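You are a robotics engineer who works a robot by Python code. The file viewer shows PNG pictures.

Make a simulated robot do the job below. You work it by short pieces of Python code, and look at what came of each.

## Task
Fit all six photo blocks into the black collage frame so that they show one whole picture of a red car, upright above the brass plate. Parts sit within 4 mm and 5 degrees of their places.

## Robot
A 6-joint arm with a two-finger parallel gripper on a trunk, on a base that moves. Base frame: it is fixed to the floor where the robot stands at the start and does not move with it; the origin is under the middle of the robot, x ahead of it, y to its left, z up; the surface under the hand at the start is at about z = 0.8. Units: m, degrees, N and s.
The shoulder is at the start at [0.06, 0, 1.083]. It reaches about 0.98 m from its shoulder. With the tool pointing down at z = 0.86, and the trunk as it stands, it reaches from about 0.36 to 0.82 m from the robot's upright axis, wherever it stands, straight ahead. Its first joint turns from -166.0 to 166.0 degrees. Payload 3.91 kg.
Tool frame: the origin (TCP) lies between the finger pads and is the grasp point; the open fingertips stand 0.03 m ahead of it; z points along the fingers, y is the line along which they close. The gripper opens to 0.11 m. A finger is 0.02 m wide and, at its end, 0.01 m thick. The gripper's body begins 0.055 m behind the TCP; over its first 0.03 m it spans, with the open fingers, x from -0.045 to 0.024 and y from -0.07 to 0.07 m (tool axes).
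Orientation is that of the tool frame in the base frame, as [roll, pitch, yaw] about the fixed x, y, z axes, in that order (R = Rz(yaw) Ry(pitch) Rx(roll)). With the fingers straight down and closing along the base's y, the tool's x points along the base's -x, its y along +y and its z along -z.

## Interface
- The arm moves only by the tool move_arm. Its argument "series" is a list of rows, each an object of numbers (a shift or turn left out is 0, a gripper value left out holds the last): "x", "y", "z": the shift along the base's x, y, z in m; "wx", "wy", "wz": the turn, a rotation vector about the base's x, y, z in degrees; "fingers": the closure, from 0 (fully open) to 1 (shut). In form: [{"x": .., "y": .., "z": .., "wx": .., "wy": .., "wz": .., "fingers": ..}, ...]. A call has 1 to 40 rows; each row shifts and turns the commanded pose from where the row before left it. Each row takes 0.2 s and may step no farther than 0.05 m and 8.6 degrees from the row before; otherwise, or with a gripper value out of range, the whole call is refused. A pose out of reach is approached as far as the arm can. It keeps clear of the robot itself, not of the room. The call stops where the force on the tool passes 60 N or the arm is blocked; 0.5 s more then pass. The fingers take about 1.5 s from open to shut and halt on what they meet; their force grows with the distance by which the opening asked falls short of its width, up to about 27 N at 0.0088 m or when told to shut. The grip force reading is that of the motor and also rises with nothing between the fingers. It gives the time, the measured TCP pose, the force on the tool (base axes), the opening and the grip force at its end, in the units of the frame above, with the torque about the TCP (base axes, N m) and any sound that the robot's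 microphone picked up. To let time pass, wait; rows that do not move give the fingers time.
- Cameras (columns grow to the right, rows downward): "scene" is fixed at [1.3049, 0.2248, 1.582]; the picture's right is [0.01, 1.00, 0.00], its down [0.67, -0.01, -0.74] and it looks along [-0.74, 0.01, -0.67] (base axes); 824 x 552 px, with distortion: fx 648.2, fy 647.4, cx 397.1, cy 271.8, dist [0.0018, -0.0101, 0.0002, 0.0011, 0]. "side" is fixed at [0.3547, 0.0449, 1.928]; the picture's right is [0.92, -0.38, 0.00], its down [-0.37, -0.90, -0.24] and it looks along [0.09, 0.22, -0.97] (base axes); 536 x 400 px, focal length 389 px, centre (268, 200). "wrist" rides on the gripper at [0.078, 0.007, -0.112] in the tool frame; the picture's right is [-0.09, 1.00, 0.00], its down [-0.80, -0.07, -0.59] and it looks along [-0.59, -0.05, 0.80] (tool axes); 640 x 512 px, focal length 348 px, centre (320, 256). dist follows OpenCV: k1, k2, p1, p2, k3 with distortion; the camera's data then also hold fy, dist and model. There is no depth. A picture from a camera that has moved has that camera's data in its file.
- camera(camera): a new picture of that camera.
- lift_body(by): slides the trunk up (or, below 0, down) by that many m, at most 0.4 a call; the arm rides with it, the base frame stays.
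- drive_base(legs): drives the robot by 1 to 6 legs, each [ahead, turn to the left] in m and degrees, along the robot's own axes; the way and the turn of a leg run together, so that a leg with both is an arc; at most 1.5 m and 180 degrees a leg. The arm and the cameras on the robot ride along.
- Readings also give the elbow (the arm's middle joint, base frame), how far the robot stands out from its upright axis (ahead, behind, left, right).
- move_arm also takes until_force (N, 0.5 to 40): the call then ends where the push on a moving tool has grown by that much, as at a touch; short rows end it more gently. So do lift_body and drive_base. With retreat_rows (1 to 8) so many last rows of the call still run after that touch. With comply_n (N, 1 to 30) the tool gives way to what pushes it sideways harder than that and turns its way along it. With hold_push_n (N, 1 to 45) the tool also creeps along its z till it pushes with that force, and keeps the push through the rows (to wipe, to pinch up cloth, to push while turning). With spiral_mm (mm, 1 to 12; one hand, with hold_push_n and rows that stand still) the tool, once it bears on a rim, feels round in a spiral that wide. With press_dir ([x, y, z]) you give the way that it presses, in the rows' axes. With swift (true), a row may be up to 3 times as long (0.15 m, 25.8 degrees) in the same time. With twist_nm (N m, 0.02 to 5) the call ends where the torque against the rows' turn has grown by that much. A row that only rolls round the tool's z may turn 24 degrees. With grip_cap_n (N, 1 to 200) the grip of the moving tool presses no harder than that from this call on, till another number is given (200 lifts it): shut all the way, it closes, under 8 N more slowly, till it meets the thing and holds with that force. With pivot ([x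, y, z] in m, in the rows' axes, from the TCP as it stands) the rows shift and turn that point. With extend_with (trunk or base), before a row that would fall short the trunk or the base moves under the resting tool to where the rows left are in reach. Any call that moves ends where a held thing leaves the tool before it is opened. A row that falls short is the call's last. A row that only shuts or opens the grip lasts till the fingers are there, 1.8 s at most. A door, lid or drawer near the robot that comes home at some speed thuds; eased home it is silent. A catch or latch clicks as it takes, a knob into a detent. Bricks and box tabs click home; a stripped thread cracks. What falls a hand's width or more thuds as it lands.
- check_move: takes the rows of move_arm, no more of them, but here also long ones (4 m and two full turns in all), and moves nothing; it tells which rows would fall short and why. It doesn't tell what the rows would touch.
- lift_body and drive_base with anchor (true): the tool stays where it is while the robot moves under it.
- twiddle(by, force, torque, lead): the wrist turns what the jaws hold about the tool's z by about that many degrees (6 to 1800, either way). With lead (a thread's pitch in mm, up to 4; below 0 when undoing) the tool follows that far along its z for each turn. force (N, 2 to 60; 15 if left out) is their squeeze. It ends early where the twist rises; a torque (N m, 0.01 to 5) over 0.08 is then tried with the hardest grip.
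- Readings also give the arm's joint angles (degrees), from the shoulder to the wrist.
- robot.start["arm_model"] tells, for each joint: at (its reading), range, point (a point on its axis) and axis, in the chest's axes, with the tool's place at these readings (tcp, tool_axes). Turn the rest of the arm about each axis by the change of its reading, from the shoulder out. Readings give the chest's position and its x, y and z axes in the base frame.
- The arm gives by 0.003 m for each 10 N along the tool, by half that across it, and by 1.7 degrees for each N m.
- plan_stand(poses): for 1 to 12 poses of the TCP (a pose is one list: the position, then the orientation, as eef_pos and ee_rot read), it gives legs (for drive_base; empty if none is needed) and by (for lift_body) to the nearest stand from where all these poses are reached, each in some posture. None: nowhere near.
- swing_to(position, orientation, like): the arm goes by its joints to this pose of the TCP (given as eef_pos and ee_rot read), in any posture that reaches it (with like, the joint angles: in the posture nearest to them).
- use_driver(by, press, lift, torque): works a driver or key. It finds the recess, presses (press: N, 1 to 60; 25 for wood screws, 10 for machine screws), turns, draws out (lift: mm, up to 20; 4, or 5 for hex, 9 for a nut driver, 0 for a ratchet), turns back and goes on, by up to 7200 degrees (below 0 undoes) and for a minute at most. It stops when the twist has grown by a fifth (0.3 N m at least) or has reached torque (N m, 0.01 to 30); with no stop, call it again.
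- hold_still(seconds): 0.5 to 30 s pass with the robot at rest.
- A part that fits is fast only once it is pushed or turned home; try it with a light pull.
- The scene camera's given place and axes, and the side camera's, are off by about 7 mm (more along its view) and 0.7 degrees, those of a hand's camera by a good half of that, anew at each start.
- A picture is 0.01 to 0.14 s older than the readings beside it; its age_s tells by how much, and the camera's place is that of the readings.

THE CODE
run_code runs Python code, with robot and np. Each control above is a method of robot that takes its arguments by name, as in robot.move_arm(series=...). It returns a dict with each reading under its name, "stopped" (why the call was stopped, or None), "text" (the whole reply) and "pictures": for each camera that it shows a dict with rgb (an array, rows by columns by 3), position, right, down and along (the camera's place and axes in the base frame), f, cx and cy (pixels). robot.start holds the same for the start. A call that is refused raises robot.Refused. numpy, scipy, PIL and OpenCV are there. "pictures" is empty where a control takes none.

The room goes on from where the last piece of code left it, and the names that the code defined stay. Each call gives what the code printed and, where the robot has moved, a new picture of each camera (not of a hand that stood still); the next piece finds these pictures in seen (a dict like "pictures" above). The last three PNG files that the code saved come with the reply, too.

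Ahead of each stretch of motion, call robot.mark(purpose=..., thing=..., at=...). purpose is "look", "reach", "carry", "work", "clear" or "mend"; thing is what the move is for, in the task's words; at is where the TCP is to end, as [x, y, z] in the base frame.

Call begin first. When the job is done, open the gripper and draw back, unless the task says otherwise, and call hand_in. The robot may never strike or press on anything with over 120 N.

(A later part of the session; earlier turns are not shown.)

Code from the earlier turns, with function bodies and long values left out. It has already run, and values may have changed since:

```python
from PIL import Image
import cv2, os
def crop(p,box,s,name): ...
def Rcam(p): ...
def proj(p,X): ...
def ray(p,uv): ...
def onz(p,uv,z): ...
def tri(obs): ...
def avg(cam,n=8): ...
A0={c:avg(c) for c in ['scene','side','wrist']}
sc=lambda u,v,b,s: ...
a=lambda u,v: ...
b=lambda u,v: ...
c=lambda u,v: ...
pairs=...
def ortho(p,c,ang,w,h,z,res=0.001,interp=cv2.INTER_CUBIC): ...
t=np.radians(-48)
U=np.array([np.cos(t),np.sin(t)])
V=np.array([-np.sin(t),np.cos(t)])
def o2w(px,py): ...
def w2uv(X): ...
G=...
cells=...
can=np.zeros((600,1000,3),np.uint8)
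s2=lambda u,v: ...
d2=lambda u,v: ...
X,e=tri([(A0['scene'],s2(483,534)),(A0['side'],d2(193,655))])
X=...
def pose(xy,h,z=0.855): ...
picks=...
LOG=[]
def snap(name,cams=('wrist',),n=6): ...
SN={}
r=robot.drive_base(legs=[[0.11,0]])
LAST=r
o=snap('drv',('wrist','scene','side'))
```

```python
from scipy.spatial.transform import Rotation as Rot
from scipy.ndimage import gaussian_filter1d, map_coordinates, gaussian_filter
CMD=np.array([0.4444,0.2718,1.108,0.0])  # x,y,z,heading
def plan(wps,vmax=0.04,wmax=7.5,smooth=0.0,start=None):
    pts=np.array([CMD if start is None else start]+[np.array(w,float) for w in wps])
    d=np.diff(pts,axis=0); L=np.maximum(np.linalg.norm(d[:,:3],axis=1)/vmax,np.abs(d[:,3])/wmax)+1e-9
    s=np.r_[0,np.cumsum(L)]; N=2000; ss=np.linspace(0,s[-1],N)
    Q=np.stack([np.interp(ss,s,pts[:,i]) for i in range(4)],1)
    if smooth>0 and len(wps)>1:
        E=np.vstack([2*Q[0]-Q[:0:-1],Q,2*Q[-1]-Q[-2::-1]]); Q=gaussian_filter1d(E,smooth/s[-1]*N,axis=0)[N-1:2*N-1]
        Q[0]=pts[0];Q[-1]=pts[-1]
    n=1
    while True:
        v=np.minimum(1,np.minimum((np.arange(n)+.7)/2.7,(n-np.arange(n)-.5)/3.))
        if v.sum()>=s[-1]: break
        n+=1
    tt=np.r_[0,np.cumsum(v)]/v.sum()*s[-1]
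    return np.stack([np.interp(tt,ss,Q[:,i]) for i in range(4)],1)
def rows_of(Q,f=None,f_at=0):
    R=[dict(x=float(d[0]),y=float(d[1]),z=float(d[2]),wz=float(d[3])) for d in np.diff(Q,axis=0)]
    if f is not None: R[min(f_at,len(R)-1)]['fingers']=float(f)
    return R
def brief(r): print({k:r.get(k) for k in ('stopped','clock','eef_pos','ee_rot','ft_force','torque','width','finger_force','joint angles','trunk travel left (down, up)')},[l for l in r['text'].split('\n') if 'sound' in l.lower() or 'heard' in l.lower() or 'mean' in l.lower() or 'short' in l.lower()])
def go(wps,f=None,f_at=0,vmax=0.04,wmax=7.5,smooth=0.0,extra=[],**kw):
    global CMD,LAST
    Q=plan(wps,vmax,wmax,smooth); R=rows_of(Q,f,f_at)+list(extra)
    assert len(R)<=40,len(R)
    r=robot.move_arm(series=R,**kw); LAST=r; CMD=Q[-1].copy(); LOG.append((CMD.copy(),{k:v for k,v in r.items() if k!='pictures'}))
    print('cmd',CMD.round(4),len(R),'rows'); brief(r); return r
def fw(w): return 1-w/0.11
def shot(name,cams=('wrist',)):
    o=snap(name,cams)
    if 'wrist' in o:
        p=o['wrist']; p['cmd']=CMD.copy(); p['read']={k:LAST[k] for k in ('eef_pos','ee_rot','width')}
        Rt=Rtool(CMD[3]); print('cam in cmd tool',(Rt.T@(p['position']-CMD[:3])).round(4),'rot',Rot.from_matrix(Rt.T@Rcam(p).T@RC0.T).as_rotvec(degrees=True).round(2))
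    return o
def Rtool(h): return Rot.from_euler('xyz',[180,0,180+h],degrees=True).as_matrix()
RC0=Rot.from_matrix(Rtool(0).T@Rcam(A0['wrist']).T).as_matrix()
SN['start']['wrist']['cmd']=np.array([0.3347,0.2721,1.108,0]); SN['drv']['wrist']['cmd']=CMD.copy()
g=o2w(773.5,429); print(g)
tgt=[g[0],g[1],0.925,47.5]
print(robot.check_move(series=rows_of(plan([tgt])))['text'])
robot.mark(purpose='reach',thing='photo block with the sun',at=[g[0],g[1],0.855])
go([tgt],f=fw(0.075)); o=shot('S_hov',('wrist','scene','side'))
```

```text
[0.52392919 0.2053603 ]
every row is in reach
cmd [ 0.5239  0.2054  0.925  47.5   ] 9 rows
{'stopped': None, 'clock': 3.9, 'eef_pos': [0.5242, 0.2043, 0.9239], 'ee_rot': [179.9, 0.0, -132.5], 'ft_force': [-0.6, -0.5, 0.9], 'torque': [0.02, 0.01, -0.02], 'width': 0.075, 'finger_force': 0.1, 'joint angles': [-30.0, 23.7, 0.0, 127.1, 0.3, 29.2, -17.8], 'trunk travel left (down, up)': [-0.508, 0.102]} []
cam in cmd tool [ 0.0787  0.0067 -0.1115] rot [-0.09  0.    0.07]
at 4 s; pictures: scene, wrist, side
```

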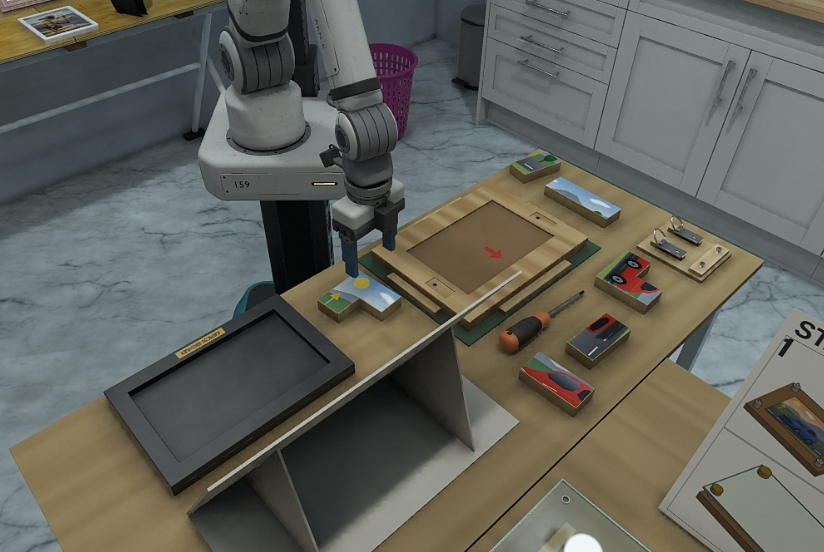

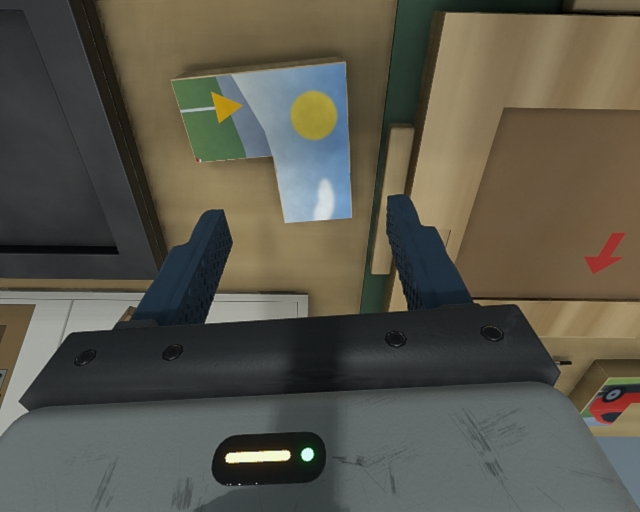

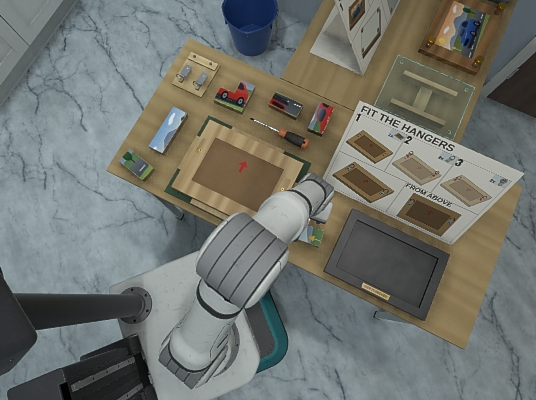

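```python
w=SN['S_hov']['wrist']
def cropg(p,box,s,name=None,gamma=1.0):
    im=p['fl'][box[1]:box[3],box[0]:box[2]]; im=(np.clip(im/255,0,1)**gamma*255)
    im=cv2.resize(im,None,fx=s,fy=s,interpolation=cv2.INTER_CUBIC); im=np.clip(im,0,255).astype(np.uint8)
    if name: Image.fromarray(im).save(name)
    return im
cropg(w,(150,40,470,290),4,'a.png',0.7)
Image.fromarray(np.vstack([np.hstack([cropg(w,(170,185,250,265),8,None,.55),cropg(w,(370,185,450,265),8,None,.55)]),np.hstack([cropg(SN['drv']['wrist'],(130,185,210,265),8,None,.55),cropg(SN['drv']['wrist'],(410,185,490,265),8,None,.55)])])).save('b.png')
cropg(SN['S_hov']['scene'],(300,130,440,330),6,'c.png',0.7)
```

```text
at 4 s; pictures: a.png, b.png, c.png
```

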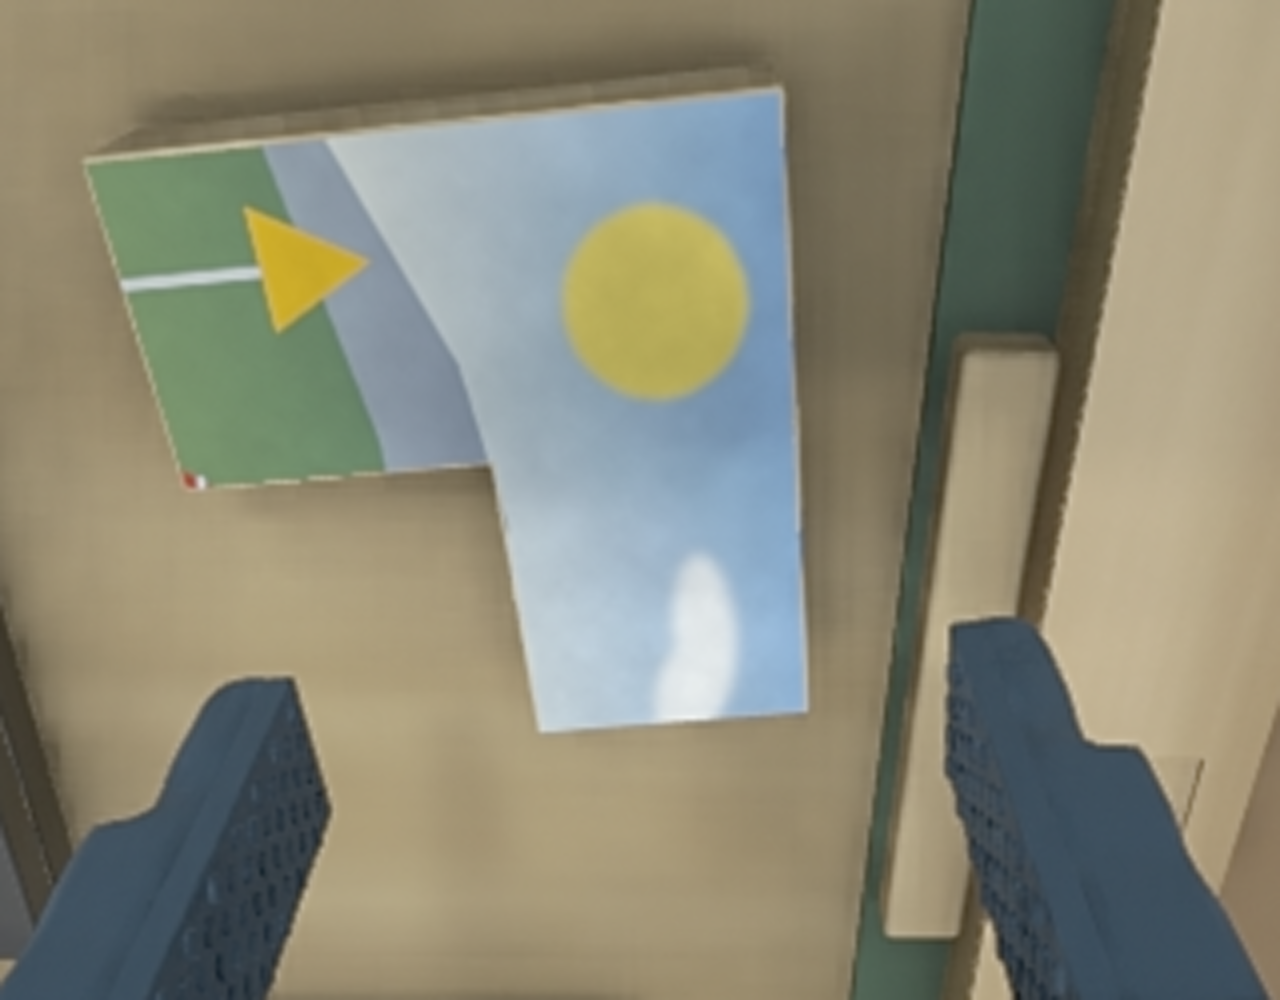

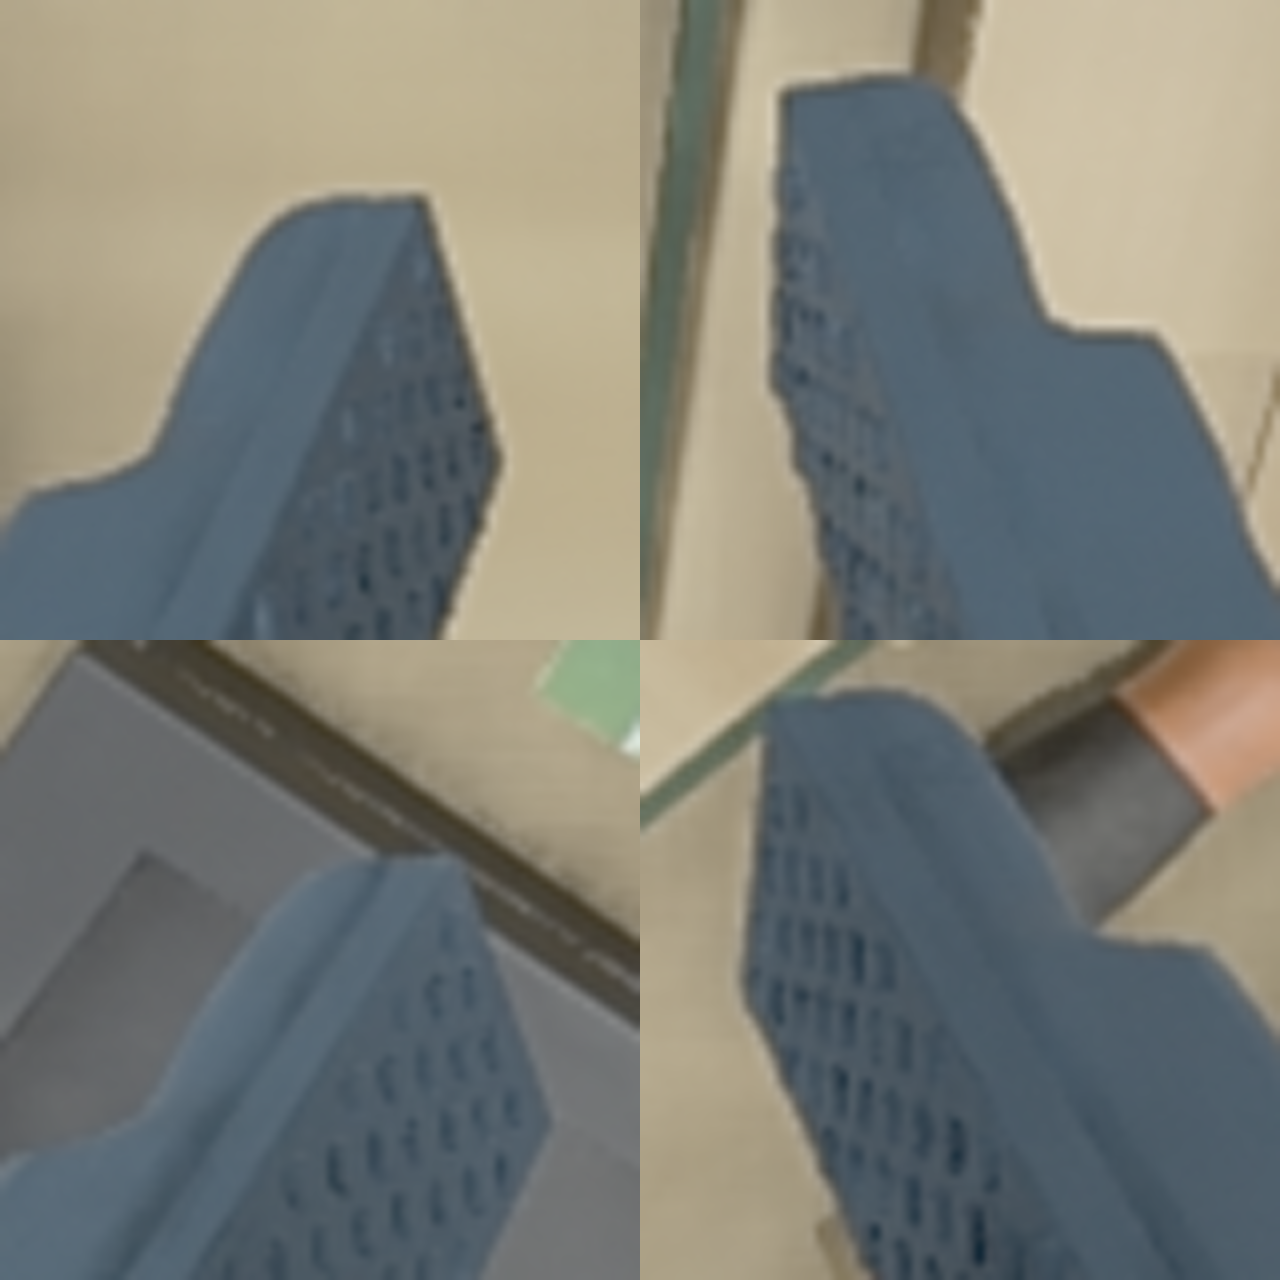

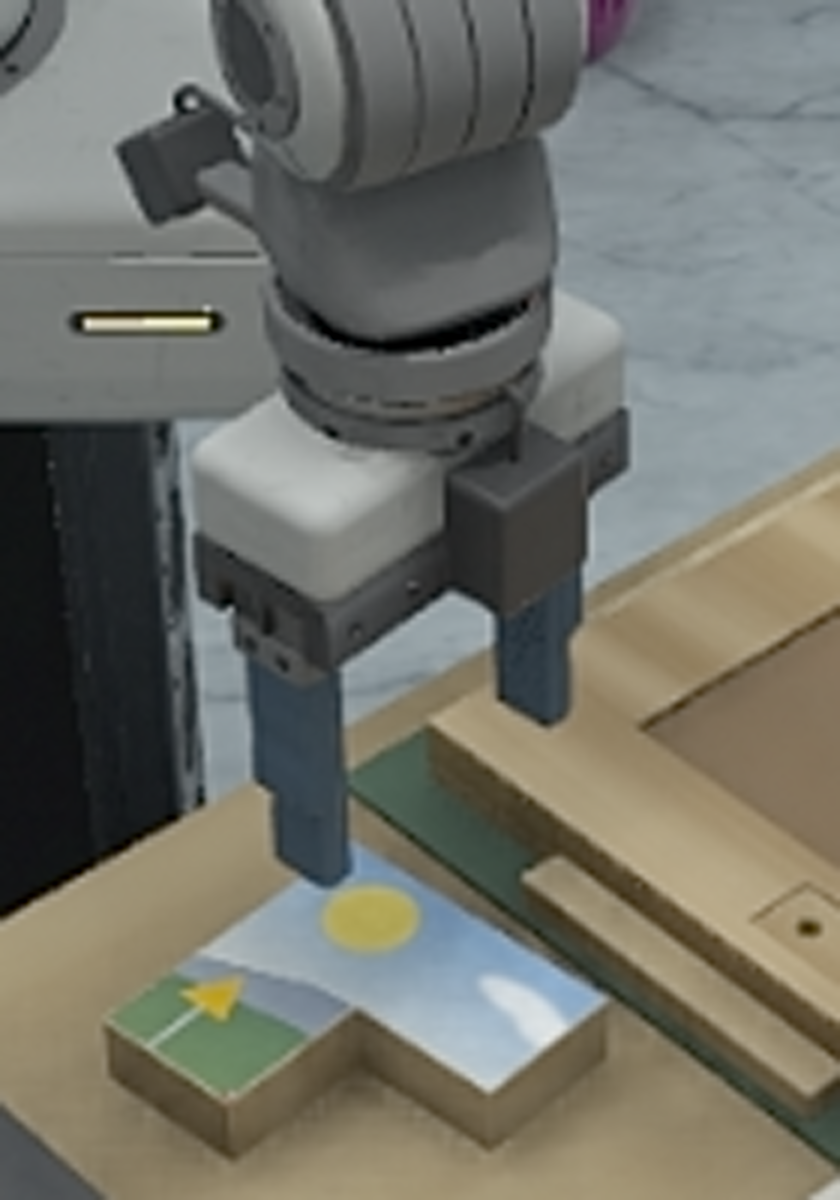

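```python
from scipy.optimize import least_squares
PR={};PV={}
def par(n,v,s): PR[n]=(np.atleast_1d(np.array(v,float)),np.atleast_1d(np.array(s,float))*np.ones(np.size(v))); PV[n]=PR[n][0].copy()
par('c_wrist',[0]*6,[.003]*3+[.4]*3); par('c_scene',[0]*6,[.006,.006,.012]+[.6]*3); par('c_side',[0]*6,[.006,.006,.012]+[.6]*3)
par('i_wrist',[0,-.5,-.5,0],[.3,.4,.4,.0005])
par('pitch',.05,.0005); par('inset',.0007,.001); par('ztop',.835,.02); par('ztab',.81,.02); par('zrim',.83,.02); par('zfl',.82,.02)
par('F',[.696,-.008,-48.3],[.05,.05,5]); par('Fin',[.25,.15],.01); par('Fout',[.30,.20],.01)
par('W',list(o2w(555,395))+[-48.3],[.05,.05,5]); par('Win',[.23,.15],.02); par('Wout',[.315,.238],.02); par('zW',.832,.02)
# outlines in cell units about the bounding-box centre (x right, y up), counter-clockwise
OUT={'S':[(-1,-1),(0,-1),(0,0),(1,0),(1,1),(-1,1)],'C':[(-1,-1),(1,-1),(1,1),(0,1),(0,0),(-1,0)],'K':[(-1.5,-.5),(1.5,-.5),(1.5,.5),(-1.5,.5)],
'R':[(-.5,-1),(.5,-1),(.5,1),(-.5,1)],'B':[(-1,-.5),(1,-.5),(1,.5),(-1,.5)],'T':[(-1,-.5),(1,-.5),(1,.5),(-1,.5)]}
HOME={'S':(-1.5,.5),'K':(1,1),'R':(2,-.5),'B':(-1.5,-1),'C':(.5,-.5),'T':(-.5,0)}
INS={}
for k,o in OUT.items():
    o=np.array(o,float); e=np.roll(o,-1,0)-o; e/=np.linalg.norm(e,axis=1)[:,None]; nn=np.stack([-e[:,1],e[:,0]],1); INS[k]=nn+np.roll(nn,1,0); OUT[k]=o
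for k,(cc,an,*_) in G.items(): par(k,list(o2w(*cc))+[an],[.05,.05,10])
def R2(a): a=np.radians(a); return np.array([[np.cos(a),-np.sin(a)],[np.sin(a),np.cos(a)]])
def place(o,q,z): xy=o@R2(q[2]).T+q[:2]; return np.c_[xy,np.full(len(xy),z)]
SQ=np.array([(-.5,-.5),(.5,-.5),(.5,.5),(-.5,.5)])
def outl(k,P): return OUT[k]*P['pitch'][0]+INS[k]*P['inset'][0]
def poly(n,P):
    if n in OUT: return place(outl(n,P),P[n],P['ztop'][0])
    if n[1:]=='_bot': return place(outl(n[0],P),P[n[0]],P['ztab'][0])
    if n[1:3]=='_p':
        if n.endswith('_bot'): return place(outl(n[0],P),P[n[:-4]],P['zfl'][0])
        return place(outl(n[0],P),P[n],P['zfl'][0]+P['ztop'][0]-P['ztab'][0])
    if n=='Fin': return place(SQ*P['Fin'],P['F'],P['zrim'][0])
    if n=='Ffl': return place(SQ*P['Fin'],P['F'],P['zfl'][0])
    if n=='Fout': return place(SQ*P['Fout'],P['F'],P['zrim'][0])
    if n=='Fbase': return place(SQ*P['Fout'],P['F'],P['ztab'][0])
    if n in('Win','Wout'): return place(SQ*P[n],P['W'],P['zW'][0])
    return P[n].reshape(-1,3)
TC0=np.array([0.0784,0.0066,-0.1118])
def cam(v,P=None):
    P=P or PV
    if v=='tool': p=A0['wrist']; R=RC0; pos=TC0; cm='wrist'
    else:
        p=SN[v[0]][v[1]]; cm=v[1]
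        if 'R' not in p: p['R']=Rot.from_matrix(Rcam(p).T).as_matrix()
        R=p['R']; pos=p['position']
    c=P['c_'+cm]
    if cm=='wrist':
        n='v_'+(v if v=='tool' else v[0])
        if n in P: c=c+P[n]
    pos=pos+R@c[:3]; R=R@cv2.Rodrigues(np.radians(c[3:]))[0]
    q=dict(p); q.update(position=pos,right=R[:,0],down=R[:,1],along=R[:,2])
    if cm=='wrist':
        i=P['i_wrist']; q['f']=p['f']+i[0]; q['cx']=p['cx']+i[1]; q['cy']=p['cy']+i[2]; q['dist']=[i[3],0,0,0,0]
    return q
PO=[];LO={};TO=[]
def resid(P,detail=False):
    cs={};ps={};out=[];nm=[]
    def pp(v,n):
        if (v,n) not in ps:
            if v not in cs: cs[v]=cam(v,P)
            if n not in ps: ps[n]=poly(n,P)
            ps[(v,n)]=proj(cs[v],ps[n])
        return ps[(v,n)]
    for v,n,i,uv,s in PO: out.append((pp(v,n)[i]-uv)/s); nm.append((v,n,i,s))
    for (v,n,i),(uv,s) in LO.items():
        q=pp(v,n); A=q[i];B=q[(i+1)%len(q)]; d=(B-A); d=d/np.hypot(*d); out.append(((uv[:,0]-A[0])*d[1]-(uv[:,1]-A[1])*d[0])/s); nm.append((v,n,'e%d'%i,s))
    ct=cam('tool',P)
    for X,uv,s in TO: out.append((proj(ct,np.array(X)+[np.sign(X[0])*P['fing'][0],np.sign(X[1])*P['fing'][1],P['fing'][2]])-uv)/s); nm.append(('tool',X,0,s))
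    if detail: return list(zip(nm,out))
    return np.concatenate(out)
def solve(names=None):
    global COV
    names=names or list(PR); x0=np.concatenate([(PV[n]-PR[n][0])/PR[n][1] for n in names]); idx=np.cumsum([0]+[len(PV[n]) for n in names])
    def un(x):
        P=dict(PV)
        for j,n in enumerate(names): P[n]=PR[n][0]+PR[n][1]*x[idx[j]:idx[j+1]]
        return P
    def fun(x):
        r=resid(un(x)); r=np.sign(r)*np.sqrt(4*np.log1p(r*r/4)+.02*r*r); return np.r_[r,x]
    s=least_squares(fun,x0,method='lm',max_nfev=25*len(x0)); PV.update(un(s.x)); sd=np.sqrt(np.diag(np.linalg.inv(s.jac.T@s.jac)))
    COV={n:sd[idx[j]:idx[j+1]]*PR[n][1] for j,n in enumerate(names)}; print('cost',round(2*s.cost,1),'n',len(s.fun)-len(x0))
def show(names=None):
    for n in names or COV: print(n,PV[n].round(4),'+-',COV[n].round(4) if n in COV else '')
np.set_printoptions(suppress=True,linewidth=200)
par('fing',[0,0,0],[.0005,.0003,.0005]); par('v_tool',[0]*6,[.0003]*3+[.06]*3)
for n in ('start','drv','S_hov'): par('v_'+n,[0]*6,[.0003]*3+[.06]*3)
W1=('S_hov','wrist');W0=('start','wrist');WD=('drv','wrist');SC=('start','scene');SD=('start','side')
e=lambda u,v:np.array(sc(u,v,(150,40),4))
for i,q in enumerate([(84,159),(186,491),(491,465),(539,732),(808,711),(783,87)]): PO.append((W1,'S',i,e(*q),.7))
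for i,q in enumerate([(832,209),(904,259),(979,202),(1056,251),(1125,201),(976,105)]): PO.append((SC,'S',i,np.array(b(*q)),.7))
for i,q in [(1,(905,290)),(3,(1055,284)),(4,(1124,233)),(0,(834,241))]: PO.append((SC,'S_bot',i,np.array(b(*q)),.7))
for i,q in [(0,(220,260)),(3,(296,272)),(4,(315,250)),(5,(254,212))]: PO.append((W0,'S',i,np.array(q),1.5))
for i,q in [(0,(197,191)),(1,(232,211)),(3,(283,206)),(4,(306,177)),(5,(234,127))]: PO.append((WD,'S',i,np.array(q),1.5))
for i in range(4):
    for n,m in(('Fout','fr_out'),('Fin','fr_in')):
        u,v=pairs[m+str(i+1)]; PO.append((SC,n,i,np.array(u),.7)); PO.append((SD,n,i,np.array(v),.7))
for n,i,m in(('S',5,'sun1'),('S',4,'sun2'),('K',3,'sky'),('K',2,'sky2')):
    u,v=pairs[m]; PO.append((SD,n,i,np.array(v),.7))
    if n=='K': PO.append((SC,n,i,np.array(u),.7))
for v,l in((W0,[(0,(487,7)),(1,(315,177)),(2,(395,247)),(3,(558,123))]),(WD,[(1,(305,76)),(2,(398,172))]),(W1,[(1,(503,108))]),(SC,[(0,(492,199.5)),(1,(406,251)),(3,(554,235.5))])):
    for i,q in l: PO.append((v,'Win',i,np.array(q,float),1.2))
for n,l in {'R':[(0,(180,180)),(1,(120,137)),(3,(325,125))],'K':[(0,(260,224)),(1,(503,358))],'C':[(0,(592,483)),(1,(463,583)),(2,(667,702)),(3,(728,646))],'B':[(0,(448,923)),(1,(604,798)),(2,(505,732)),(3,(346,849))],'T':[(0,(160,956)),(1,(383,1112)),(2,(457,1040)),(3,(233,887))]}.items():
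    for i,q in l: PO.append((SC,n,i,np.array(a(*q)),.7))
f8=lambda u,v,b_:np.array(sc(u,v,b_,8))
TO=[((.01,-.0375,.03),f8(427,195,(170,185)),.4),((-.01,-.0375,.03),f8(503,462,(170,185)),.4),((.01,.0375,.03),f8(780-640,90,(370,185)),.4),((-.01,.0375,.03),f8(770-640,380,(370,185)),.6),
((.01,-.055,.03),f8(456,850-640,(130,185)),.5),((-.01,-.055,.03),f8(553,1120-640,(130,185)),.5),((.01,.055,.03),f8(765-640,702-640,(410,185)),.6),((-.01,.055,.03),f8(741-640,990-640,(410,185)),.5)]
solve(); show()
for nm,r_ in resid(PV,True):
    if np.abs(r_).max()>1.5 or nm[0]=='tool': print(nm,(r_*nm[3]).round(1))
```

```text
cost 140.3 n 164
c_wrist [ 0.006  -0.0039 -0.0042  0.0974  0.0914  0.0346] +- [0.0007 0.0007 0.001  0.1878 0.1785 0.1149]
c_scene [ 0.0042  0.0002  0.0051 -0.4649  0.4794 -0.169 ] +- [0.0042 0.0041 0.0052 0.2061 0.2188 0.212 ]
c_side [-0.001  -0.0001 -0.0032  0.0893 -0.0384 -0.2997] +- [0.0049 0.0052 0.0055 0.2566 0.2459 0.2803]
i_wrist [-0.0125 -0.5393 -0.4828 -0.    ] +- [0.2987 0.3921 0.3946 0.0005]
pitch [0.0497] +- [0.0003]
inset [0.0006] +- [0.0002]
ztop [0.8218] +- [0.0017]
ztab [0.8] +- [0.002]
zrim [0.8217] +- [0.0026]
zfl [0.82] +- [0.02]
F [  0.7003   0.0022 -48.511 ] +- [0.0021 0.0014 0.2747]
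Fin [0.2509 0.1493] +- [0.0017 0.0014]
Fout [0.3007 0.2002] +- [0.0019 0.0016]
W [  0.4026   0.402  -48.63  ] +- [0.0009 0.0012 0.2404]
Win [0.2313 0.1507] +- [0.0011 0.0012]
Wout [0.315 0.238] +- [0.02 0.02]
zW [0.8259] +- [0.0017]
S [ 0.5369  0.1852 47.5979] +- [0.0007 0.0006 0.2055]
K [ 0.2559  0.62   40.0853] +- [0.0029 0.0026 0.6822]
R [  0.1317   0.5495 -19.5948] +- [0.0038 0.0027 1.8907]
B [  0.6244   0.5623 128.8287] +- [0.0022 0.0024 0.6571]
C [  0.4891   0.6607 -48.2055] +- [0.0027 0.0028 0.6712]
T [ 0.7083  0.4784 43.7545] +- [0.002  0.0022 0.7541]
fing [-0.0005  0.0002  0.    ] +- [0.0001 0.0002 0.0005]
v_tool [ 0.     -0.     -0.      0.0033  0.0034 -0.0063] +- [0.0003 0.0003 0.0003 0.0597 0.0592 0.0589]
v_start [-0.0001 -0.     -0.      0.0058 -0.0217 -0.0065] +- [0.0003 0.0003 0.0003 0.0553 0.0552 0.0591]
v_drv [ 0.0001  0.      0.     -0.0136  0.0255  0.0072] +- [0.0003 0.0003 0.0003 0.0544 0.055  0.059 ]
v_S_hov [-0.     -0.     -0.      0.0067 -0.0051  0.0064] +- [0.0003 0.0003 0.0003 0.0588 0.0591 0.0591]
(('start', 'scene'), 'Fout', 2, 0.7) [-1.2  0.2]
(('start', 'scene'), 'R', 0, 0.7) [ -9.6 -21.9]
(('start', 'scene'), 'T', 2, 0.7) [ 0.2 -1.1]
('tool', (0.01, -0.0375, 0.03), 0, 0.4) [ 0.3 -0.5]
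('tool', (-0.01, -0.0375, 0.03), 0, 0.4) [0.3 0. ]
('tool', (0.01, 0.0375, 0.03), 0, 0.4) [-0.2 -0.1]
('tool', (-0.01, 0.0375, 0.03), 0, 0.6) [-0.1 -0.9]
('tool', (0.01, -0.055, 0.03), 0, 0.5) [-0.2  0.5]
('tool', (-0.01, -0.055, 0.03), 0, 0.5) [-0.4  0.3]
('tool', (0.01, 0.055, 0.03), 0, 0.6) [0.7 0.3]
('tool', (-0.01, 0.055, 0.03), 0, 0.5) [-0.1  0.2]
at 4 s; pictures: none, as the robot has not moved
```

```python
PO[:]=[o for o in PO if o[1]!='R']
for i,q in [(1,(180,180)),(0,(120,137)),(2,(325,125))]: PO.append((SC,'R',i,np.array(a(*q)),.7))
PV['R'][2]=29; PV['zfl'][0]=.813; solve(['R'])
def gmask(width,held=None):
    ct=cam('tool'); m=np.zeros((512,640),np.uint8)
    cv2.fillPoly(m,[np.array([(0,400),(50,328),(520,300),(570,365),(640,440),(640,512),(0,512)])],1)
    for s in(-1,1):
        for z0,z1,th in((0.03,0.005,.0105),(0.007,-0.055,.018)):
            X=np.array([(x,s*(width/2+y),z) for x in(-.01,.01) for y in(0,th) for z in(z0,z1)])
            cv2.fillConvexPoly(m,cv2.convexHull(proj(ct,X).round().astype(np.int32)),1)
    if held is not None: cv2.fillPoly(m,[proj(ct,held).round().astype(np.int32)],1)
    return cv2.dilate(m,np.ones((11,11),np.uint8))
def edge(p,A,B,rng=2.5,mask=None,mode='col',trim=3,minn=6):
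    H,Wd=p['fl'].shape[:2]
    X=A+np.linspace(0,1,400)[:,None]*(B-A); ok=((X-p['position'])@p['along'])>.02; q=proj(p,X[ok])
    q=q[(q[:,0]>2)&(q[:,0]<Wd-3)&(q[:,1]>2)&(q[:,1]<H-3)]
    if len(q)<2: return None
    L=np.linalg.norm(q[-1]-q[0])
    if L<2*trim+minn: return None
    d=(q[-1]-q[0])/L; nn=np.array([-d[1],d[0]]); t=np.arange(trim,L-trim,1.); base=q[0]+t[:,None]*d   # nn points outward for CCW polygons seen from above
    if mask is not None:
        k=mask[base[:,1].round().astype(int),base[:,0].round().astype(int)]==0; t=t[k];base=base[k]
    if len(t)<minn: return None
    s=np.arange(-rng-1.5,rng+1.51,.1); pts=base[:,None]+s[None,:,None]*nn
    pr=cv2.remap(p['fl'],pts[...,0].astype(np.float32),pts[...,1].astype(np.float32),cv2.INTER_CUBIC)
    pr=gaussian_filter1d(pr,1.0,axis=0); g=gaussian_filter1d(pr,4,axis=1,order=1)*10
    m={'col':lambda:np.linalg.norm(g,axis=2),'up':lambda:g.mean(2),'dn':lambda:-g.mean(2)}[mode]()[:,15:-15]; j=m.argmax(1); off=s[15:-15][j]; st=m.max(1)
    k=(j>0)&(j<m.shape[1]-1)&(st>1.2)
    if k.sum()<minn: return None
    t=t[k];off=off[k];st=st[k]; best=None; rs=np.random.RandomState(0)
    for _ in range(60):
        i1,i2=rs.choice(len(t),2,False); sl=(off[i1]-off[i2])/(t[i1]-t[i2]); inl=np.abs(off-off[i1]-sl*(t-t[i1]))<.45
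        if best is None or inl.sum()>best.sum(): best=inl
    if best.sum()<max(minn,.4*len(t)): return None
    cf=np.polyfit(t[best],off[best],1); te=np.percentile(t[best],[12,88])
    return q[0]+te[:,None]*d+np.polyval(cf,te)[:,None]*nn, int(best.sum()), float(np.median(st[best]))
def meas(v,n,idx=None,rng=2.5,mode='col',sig=.35,mask=None,verbose=False):
    p=cam(v); X=poly(n,PV)
    if mask is None and v[1]=='wrist': mask=SN[v[0]]['wrist'].get('mask')
    for i in (range(len(X)) if idx is None else idx):
        r=edge(p,X[i],X[(i+1)%len(X)],rng,mask,mode); LO.pop((v,n,i),None)
        if r: LO[(v,n,i)]=(r[0],sig*(1+8/r[1])**.5)
        if verbose: print(v,n,i,r and r[1:])
def over(v,names,box,s,name=None,gamma=.7,extra=[]):
    p=cam(v); im=cropg(p,box,s,None,gamma).copy(); T=lambda q:tuple(int(x) for x in np.clip(((np.array(q)-box[:2]+.5)*s-.5)*16,-1e7,1e7))
    for X in [poly(n,PV) for n in names]+extra:
        q=proj(p,X)
        for i in range(len(q)): cv2.line(im,T(q[i]),T(q[(i+1)%len(q)]),(255,0,255),1,cv2.LINE_AA,4)
    for (vv,n,i),(uv,_) in LO.items():
        if vv==v:
            for q in uv: cv2.circle(im,T(q),40,(0,255,255),-1,cv2.LINE_AA,4)
    if name: Image.fromarray(im).save(name)
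    return im
for n,wd in(('start',.11),('drv',.11),('S_hov',.075)): SN[n]['wrist']['mask']=gmask(wd)
PO[:]=[(v,n,i,uv,s*1.5) for v,n,i,uv,s in PO]
for it in range(2):
    for v in(SC,SD):
        for n in OUT: meas(v,n,rng=2,sig=.45)
    for v in(W0,WD,W1): meas(v,'S',sig=.45)
    meas(W0,'Win',[0,1,2,3],mode='up'); meas(WD,'Win',[0,1,2],mode='up'); meas(W1,'Win',[0,1,2],mode='up'); meas(SC,'Win',mode='up'); meas(('S_hov','side'),'Win',[0,2,3],mode='up')
    meas(SC,'Fout',[0,3],mode='up'); meas(SC,'Fout',[2],mode='dn'); meas(SC,'Fin',[0,3],mode='up'); meas(SC,'Ffl',[0,3],mode='dn',rng=3)
    meas(SD,'Fout',[1,2],mode='up'); meas(SC,'Fbase',[2],mode='up')
    meas(SC,'S_bot',[0,1,2,3],mode='up',sig=.5)
    for n,ii in(('K',[0,1]),('T',[0,1]),('B',[0,3]),('C',[1,2]),('R',[1])): meas(SC,n+'_bot',ii,mode='up',sig=.5)
    solve()
show()
over(SC,list(OUT)+['Fin','Fout','Ffl','Win','S_bot','T_bot'],(90,140,690,500),2.5,'a.png')
over(W1,['S','S_bot','Fin','Fout','Ffl','Fbase','Win'],(0,0,640,330),2.5,'b.png')
over(WD,['S','S_bot','Fin','Fout','Ffl','Fbase','Win','B'],(0,0,640,330),2.5,'c.png')
```

```text
cost 40.3 n 164
cost 109.9 n 392
cost 111.8 n 392
c_wrist [ 0.0057 -0.0038 -0.0047  0.1296  0.209   0.0808] +- [0.0005 0.0006 0.0009 0.1284 0.1232 0.104 ]
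c_scene [ 0.008   0.0019  0.0036 -0.3636  0.2945 -0.0183] +- [0.0032 0.002  0.0031 0.092  0.1622 0.1123]
c_side [-0.0009  0.0044 -0.0046  0.3253  0.0012 -0.2016] +- [0.0043 0.004  0.0029 0.1914 0.2089 0.1482]
i_wrist [ 0.0353 -0.5917 -0.5197  0.    ] +- [0.2959 0.3788 0.3862 0.0005]
pitch [0.05] +- [0.0002]
inset [0.0005] +- [0.0001]
ztop [0.8217] +- [0.0012]
ztab [0.7989] +- [0.0013]
zrim [0.8231] +- [0.0014]
zfl [0.8125] +- [0.0015]
F [  0.7002   0.0016 -48.614 ] +- [0.0013 0.001  0.1705]
Fin [0.251  0.1509] +- [0.0011 0.0011]
Fout [0.3015 0.2013] +- [0.0012 0.001 ]
W [  0.402    0.4021 -48.5848] +- [0.0006 0.0007 0.1284]
Win [0.2323 0.1521] +- [0.0005 0.0004]
Wout [0.315 0.238] +- [0.02 0.02]
zW [0.8263] +- [0.0011]
S [ 0.5368  0.1849 47.642 ] +- [0.0006 0.0005 0.1619]
K [ 0.2556  0.6206 40.1718] +- [0.0015 0.0014 0.516 ]
R [ 0.1302  0.5494 29.4308] +- [0.0016 0.0015 0.9109]
B [  0.6257   0.5625 129.084 ] +- [0.0011 0.0013 0.5077]
C [  0.4899   0.6604 -47.4007] +- [0.0013 0.0014 0.4808]
T [ 0.7086  0.4791 43.6692] +- [0.0011 0.0012 0.5411]
fing [-0.0004  0.0003 -0.    ] +- [0.0001 0.0002 0.0005]
v_tool [ 0.      0.      0.     -0.0032  0.0011 -0.0127] +- [0.0003 0.0003 0.0003 0.0595 0.0587 0.0581]
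v_start [-0.0001 -0.      0.      0.007  -0.0313  0.0001] +- [0.0003 0.0003 0.0003 0.048  0.0492 0.0503]
v_drv [ 0.0002 -0.      0.0001  0.0011  0.0592  0.0003] +- [0.0003 0.0003 0.0003 0.0478 0.0489 0.0496]
v_S_hov [-0.0001 -0.     -0.0001 -0.0021 -0.0243  0.0142] +- [0.0003 0.0003 0.0003 0.0542 0.057  0.0498]
at 4 s; pictures: a.png, b.png, c.png
```

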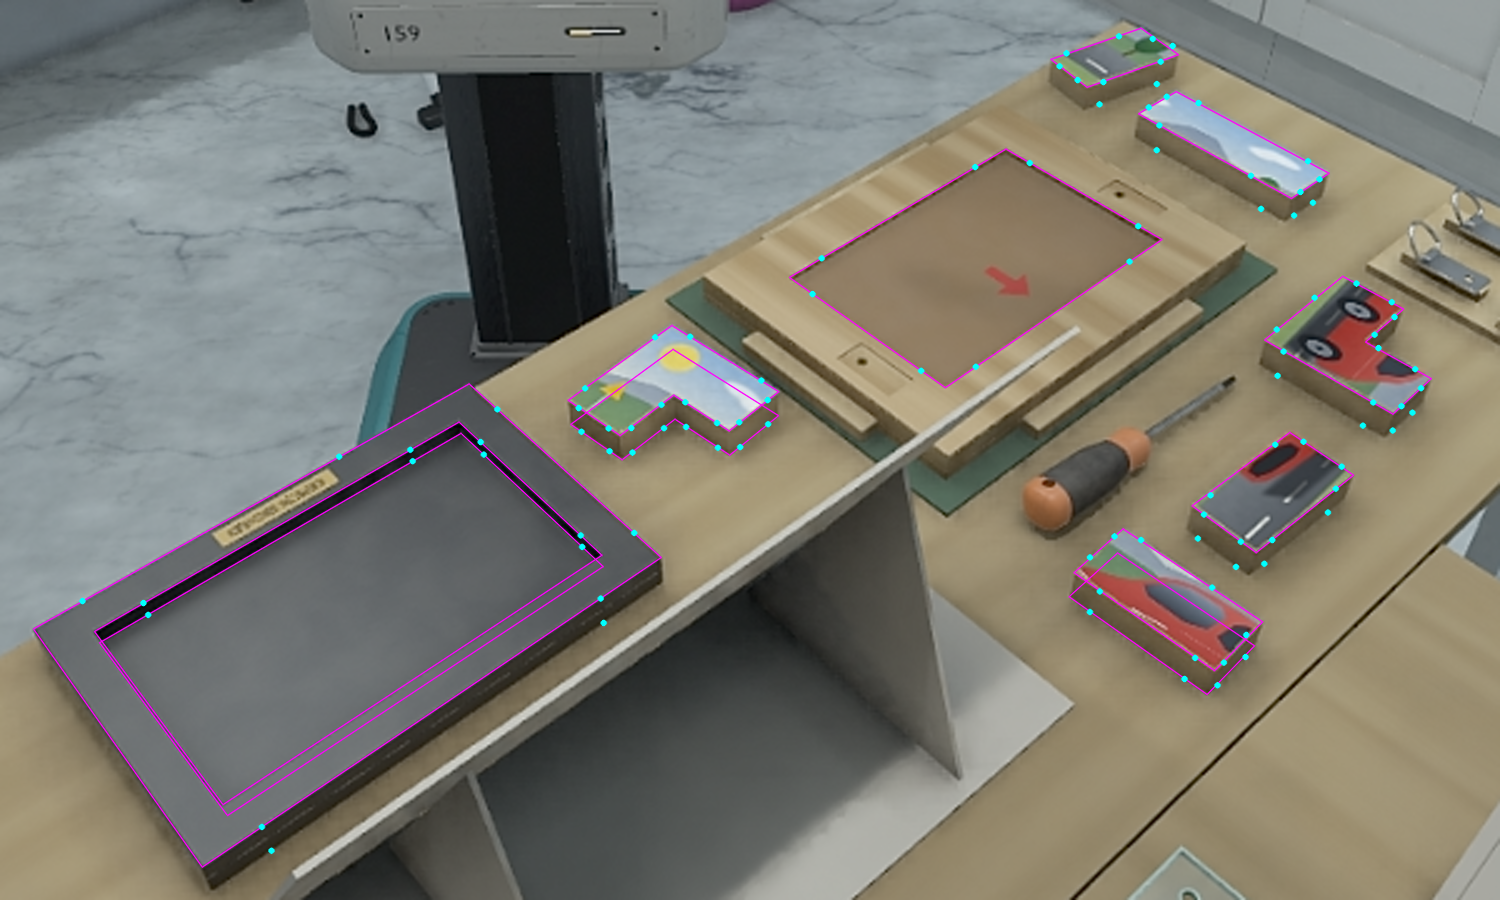

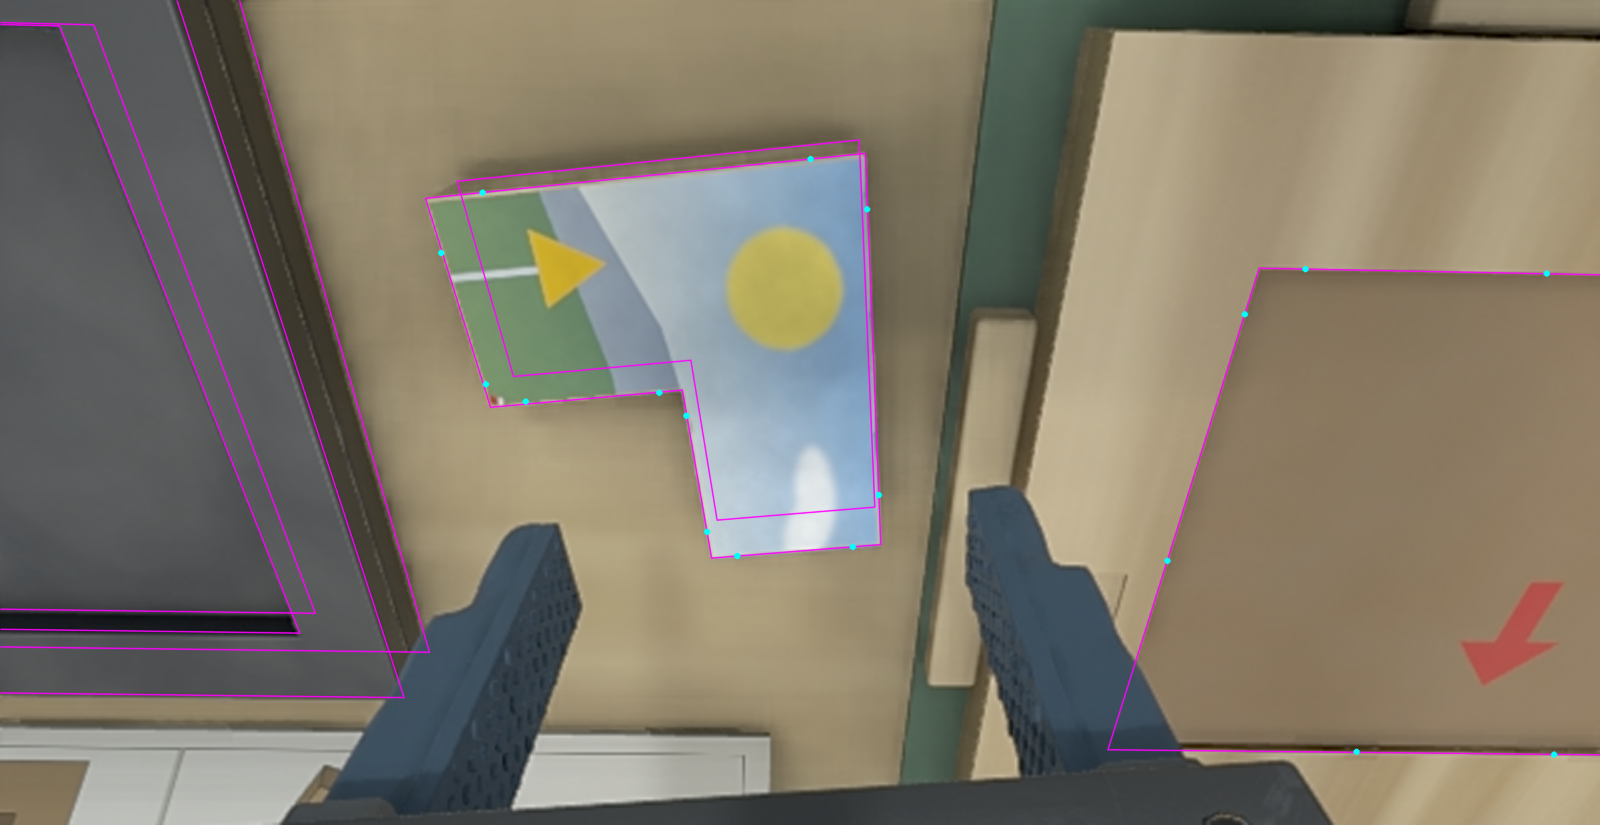

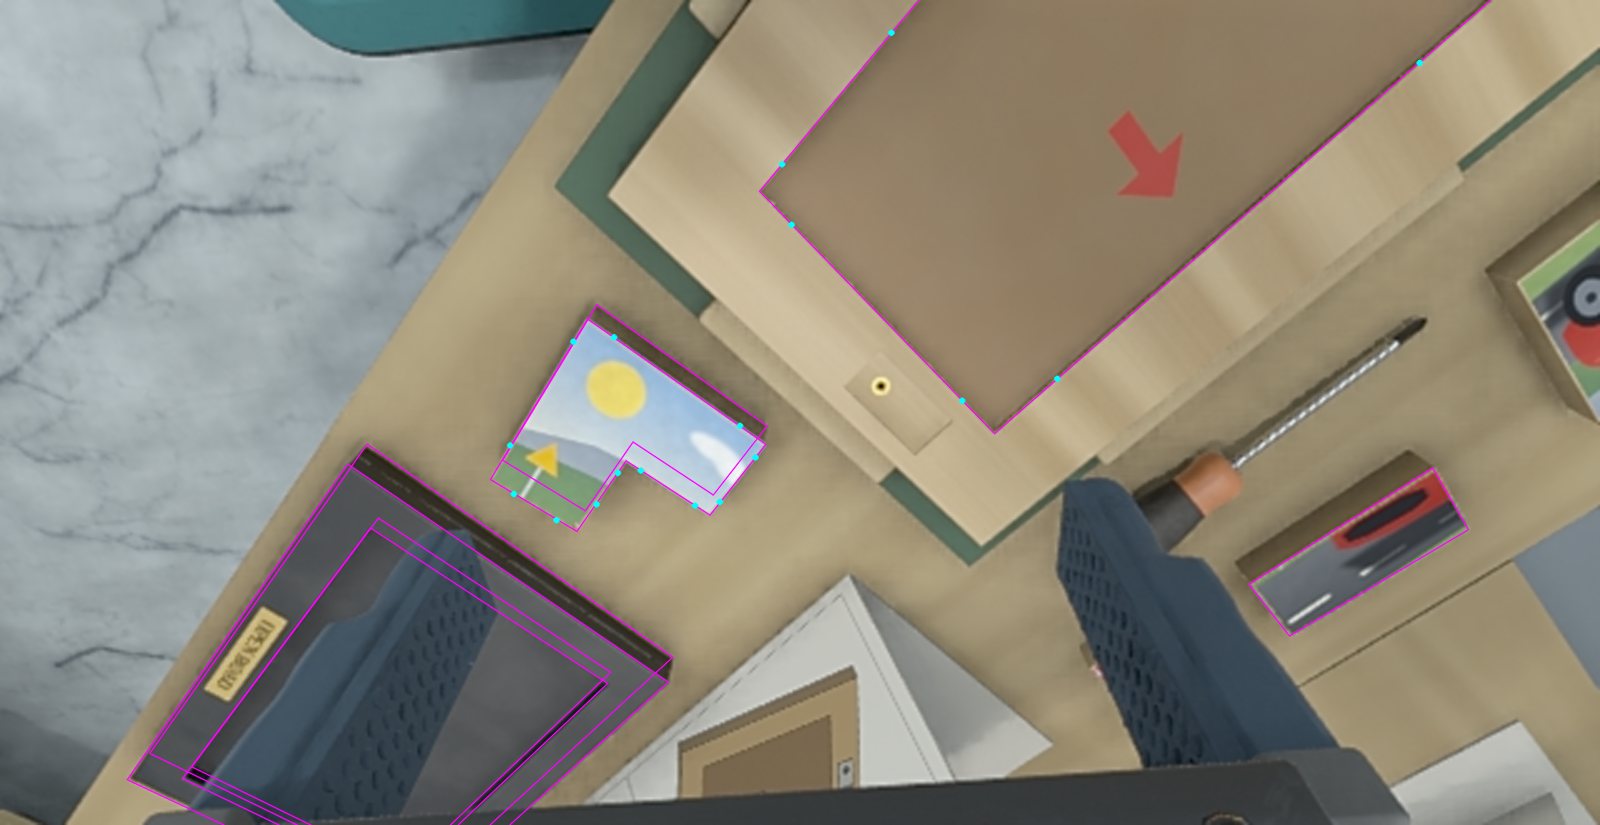

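```python
meas(W1,'Fin',[0,2,3],mode='up'); meas(W1,'Ffl',[2],mode='dn'); meas(W1,'Fout',[2],mode='up'); meas(W1,'Fout',[3],mode='dn'); meas(W1,'Fbase',[3],mode='up')
meas(WD,'Fout',[0,2],mode='up'); meas(WD,'Fout',[3],mode='dn'); meas(WD,'Fbase',[3],mode='up'); meas(WD,'Fin',[0,3],mode='up'); meas(WD,'B',sig=.45); meas(W0,'C',[0,1,2],sig=.45)
solve(); show(['c_wrist','pitch','inset','ztop','ztab','zrim','zfl','F','Fin','Fout','S'])
GR={'S':((0.0135,0.025),0),'K':((0,0),0),'R':((0,0),90),'B':((0.016,0),0),'C':((-0.0135,-0.025),180),'T':((0,0),0)}
def gpose(k,q,z):
    g,dh=GR[k]; xy=R2(q[2])@np.array(g)+q[:2]; return np.array([xy[0],xy[1],z,q[2]+dh])
gp=gpose('S',PV['S'],0.8435); print(gp)
robot.mark(purpose='reach',thing='photo block with the sun',at=gp[:3].tolist())
go([gp],vmax=0.03)
o=shot('S_pre')
r=robot.move_arm(series=[{'fingers':1.0}]); LAST=r; brief(r)
o=shot('S_grip',('wrist','scene'))
```

```text
cost 132.4 n 430
c_wrist [ 0.0057 -0.0038 -0.0047  0.1197  0.1979  0.0833] +- [0.0005 0.0005 0.0009 0.1025 0.099  0.0922]
pitch [0.0499] +- [0.0002]
inset [0.0006] +- [0.0001]
ztop [0.8221] +- [0.0011]
ztab [0.7995] +- [0.0011]
zrim [0.8234] +- [0.0011]
zfl [0.8125] +- [0.0012]
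F [  0.7006   0.0017 -48.534 ] +- [0.001  0.0009 0.1282]
Fin [0.252  0.1521] +- [0.0009 0.0005]
Fout [0.3005 0.2018] +- [0.001  0.0006]
S [ 0.5366  0.1849 47.6328] +- [0.0006 0.0005 0.1594]
[ 0.52725781  0.21174363  0.8435     47.63284618]
cmd [ 0.5273  0.2117  0.8435 47.6328] 6 rows
{'stopped': None, 'clock': 5.3, 'eef_pos': [0.5277, 0.2121, 0.8467], 'ee_rot': [179.6, 0.1, -132.5], 'ft_force': [0.2, -2.4, 5.9], 'torque': [0.16, 0.21, 0.08], 'width': 0.0746, 'finger_force': 0.0, 'joint angles': [-30.6, 35.1, 0.0, 126.1, 0.9, 18.8, -17.7], 'trunk travel left (down, up)': [-0.508, 0.102]} []
cam in cmd tool [ 0.0781  0.0065 -0.1146] rot [-0.26 -0.13  0.23]
{'stopped': None, 'clock': 6.7, 'eef_pos': [0.5274, 0.2135, 0.8442], 'ee_rot': [-180.0, 0.0, -132.4], 'ft_force': [-0.7, 0.0, -0.6], 'torque': [0.02, -0.01, 0.01], 'width': 0.0484, 'finger_force': 26.7, 'joint angles': [-30.8, 35.3, 0.0, 126.1, -0.2, 18.6, -16.6], 'trunk travel left (down, up)': [-0.508, 0.102]} ['mean force: [0.01, -0.44, 2.0]']
cam in cmd tool [ 0.077   0.0069 -0.1126] rot [0.06 0.03 0.23]
at 7 s; pictures: scene, wrist, side
```

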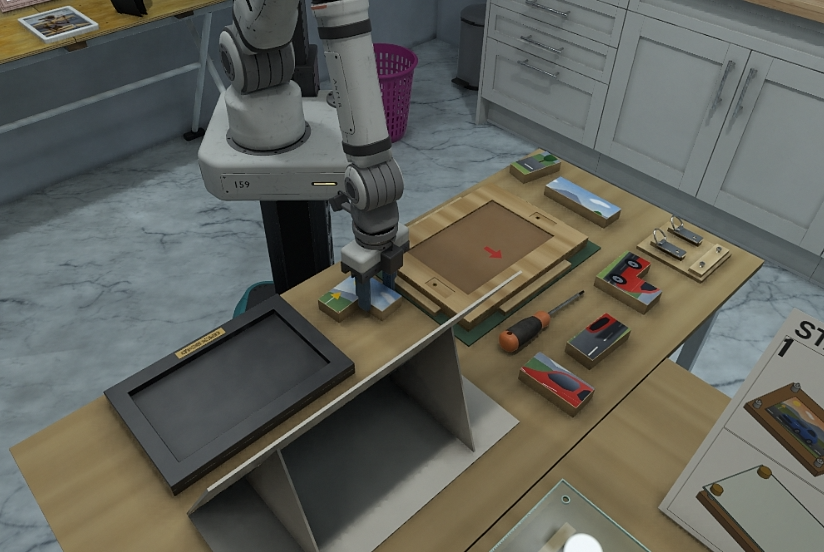

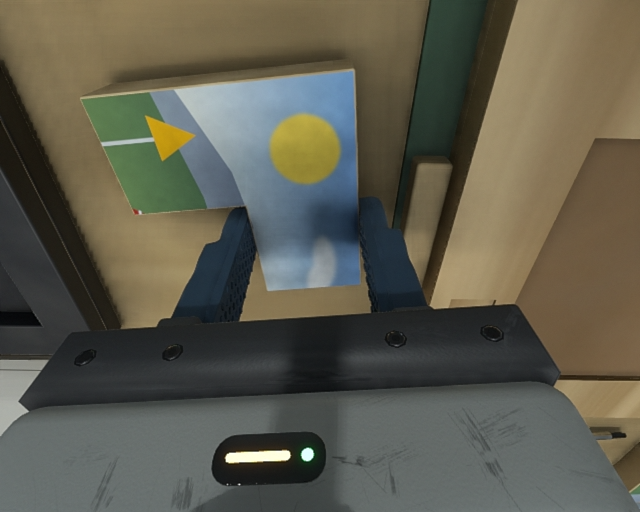

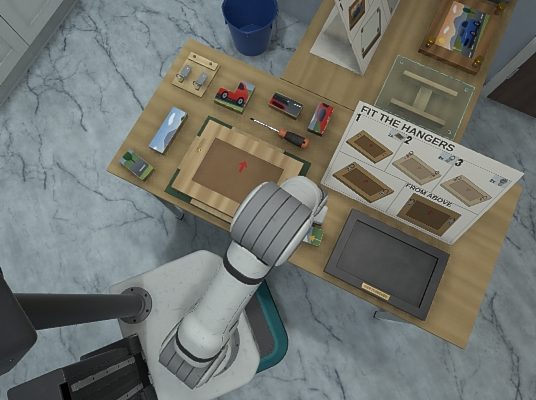

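```python
for n,wd in(('S_pre',.075),('S_grip',.0484)):
    SN[n]['wrist']['mask']=gmask(wd); par('v_'+n,[0]*6,[.0003]*3+[.06]*3)
v=('S_pre','wrist'); over(v,['S','S_bot','Fout','Win'],(0,0,640,400),2,'a.png')
v2=('S_grip','wrist'); over(v2,['S','S_bot','Fout','Win'],(0,0,640,400),2,'b.png')
X,e_=tri([(cam(W1),e(1057,351)),(cam(v2),(451,163)),(cam(SC),b(1097,114))]); print(X,e_)
Image.fromarray(np.hstack([cropg(SN['drv']['scene'],(340,230,480,350),5,None,.7),cropg(SN['S_grip']['scene'],(340,230,480,350),5,None,.7)])).save('c.png')
```

```text
[0.46458621 0.24141549 0.81264719] [array([-0.2,  0.6]), array([2.4, 0.2]), array([-0.5,  0.3])]
at 7 s; pictures: a.png, b.png, c.png
```

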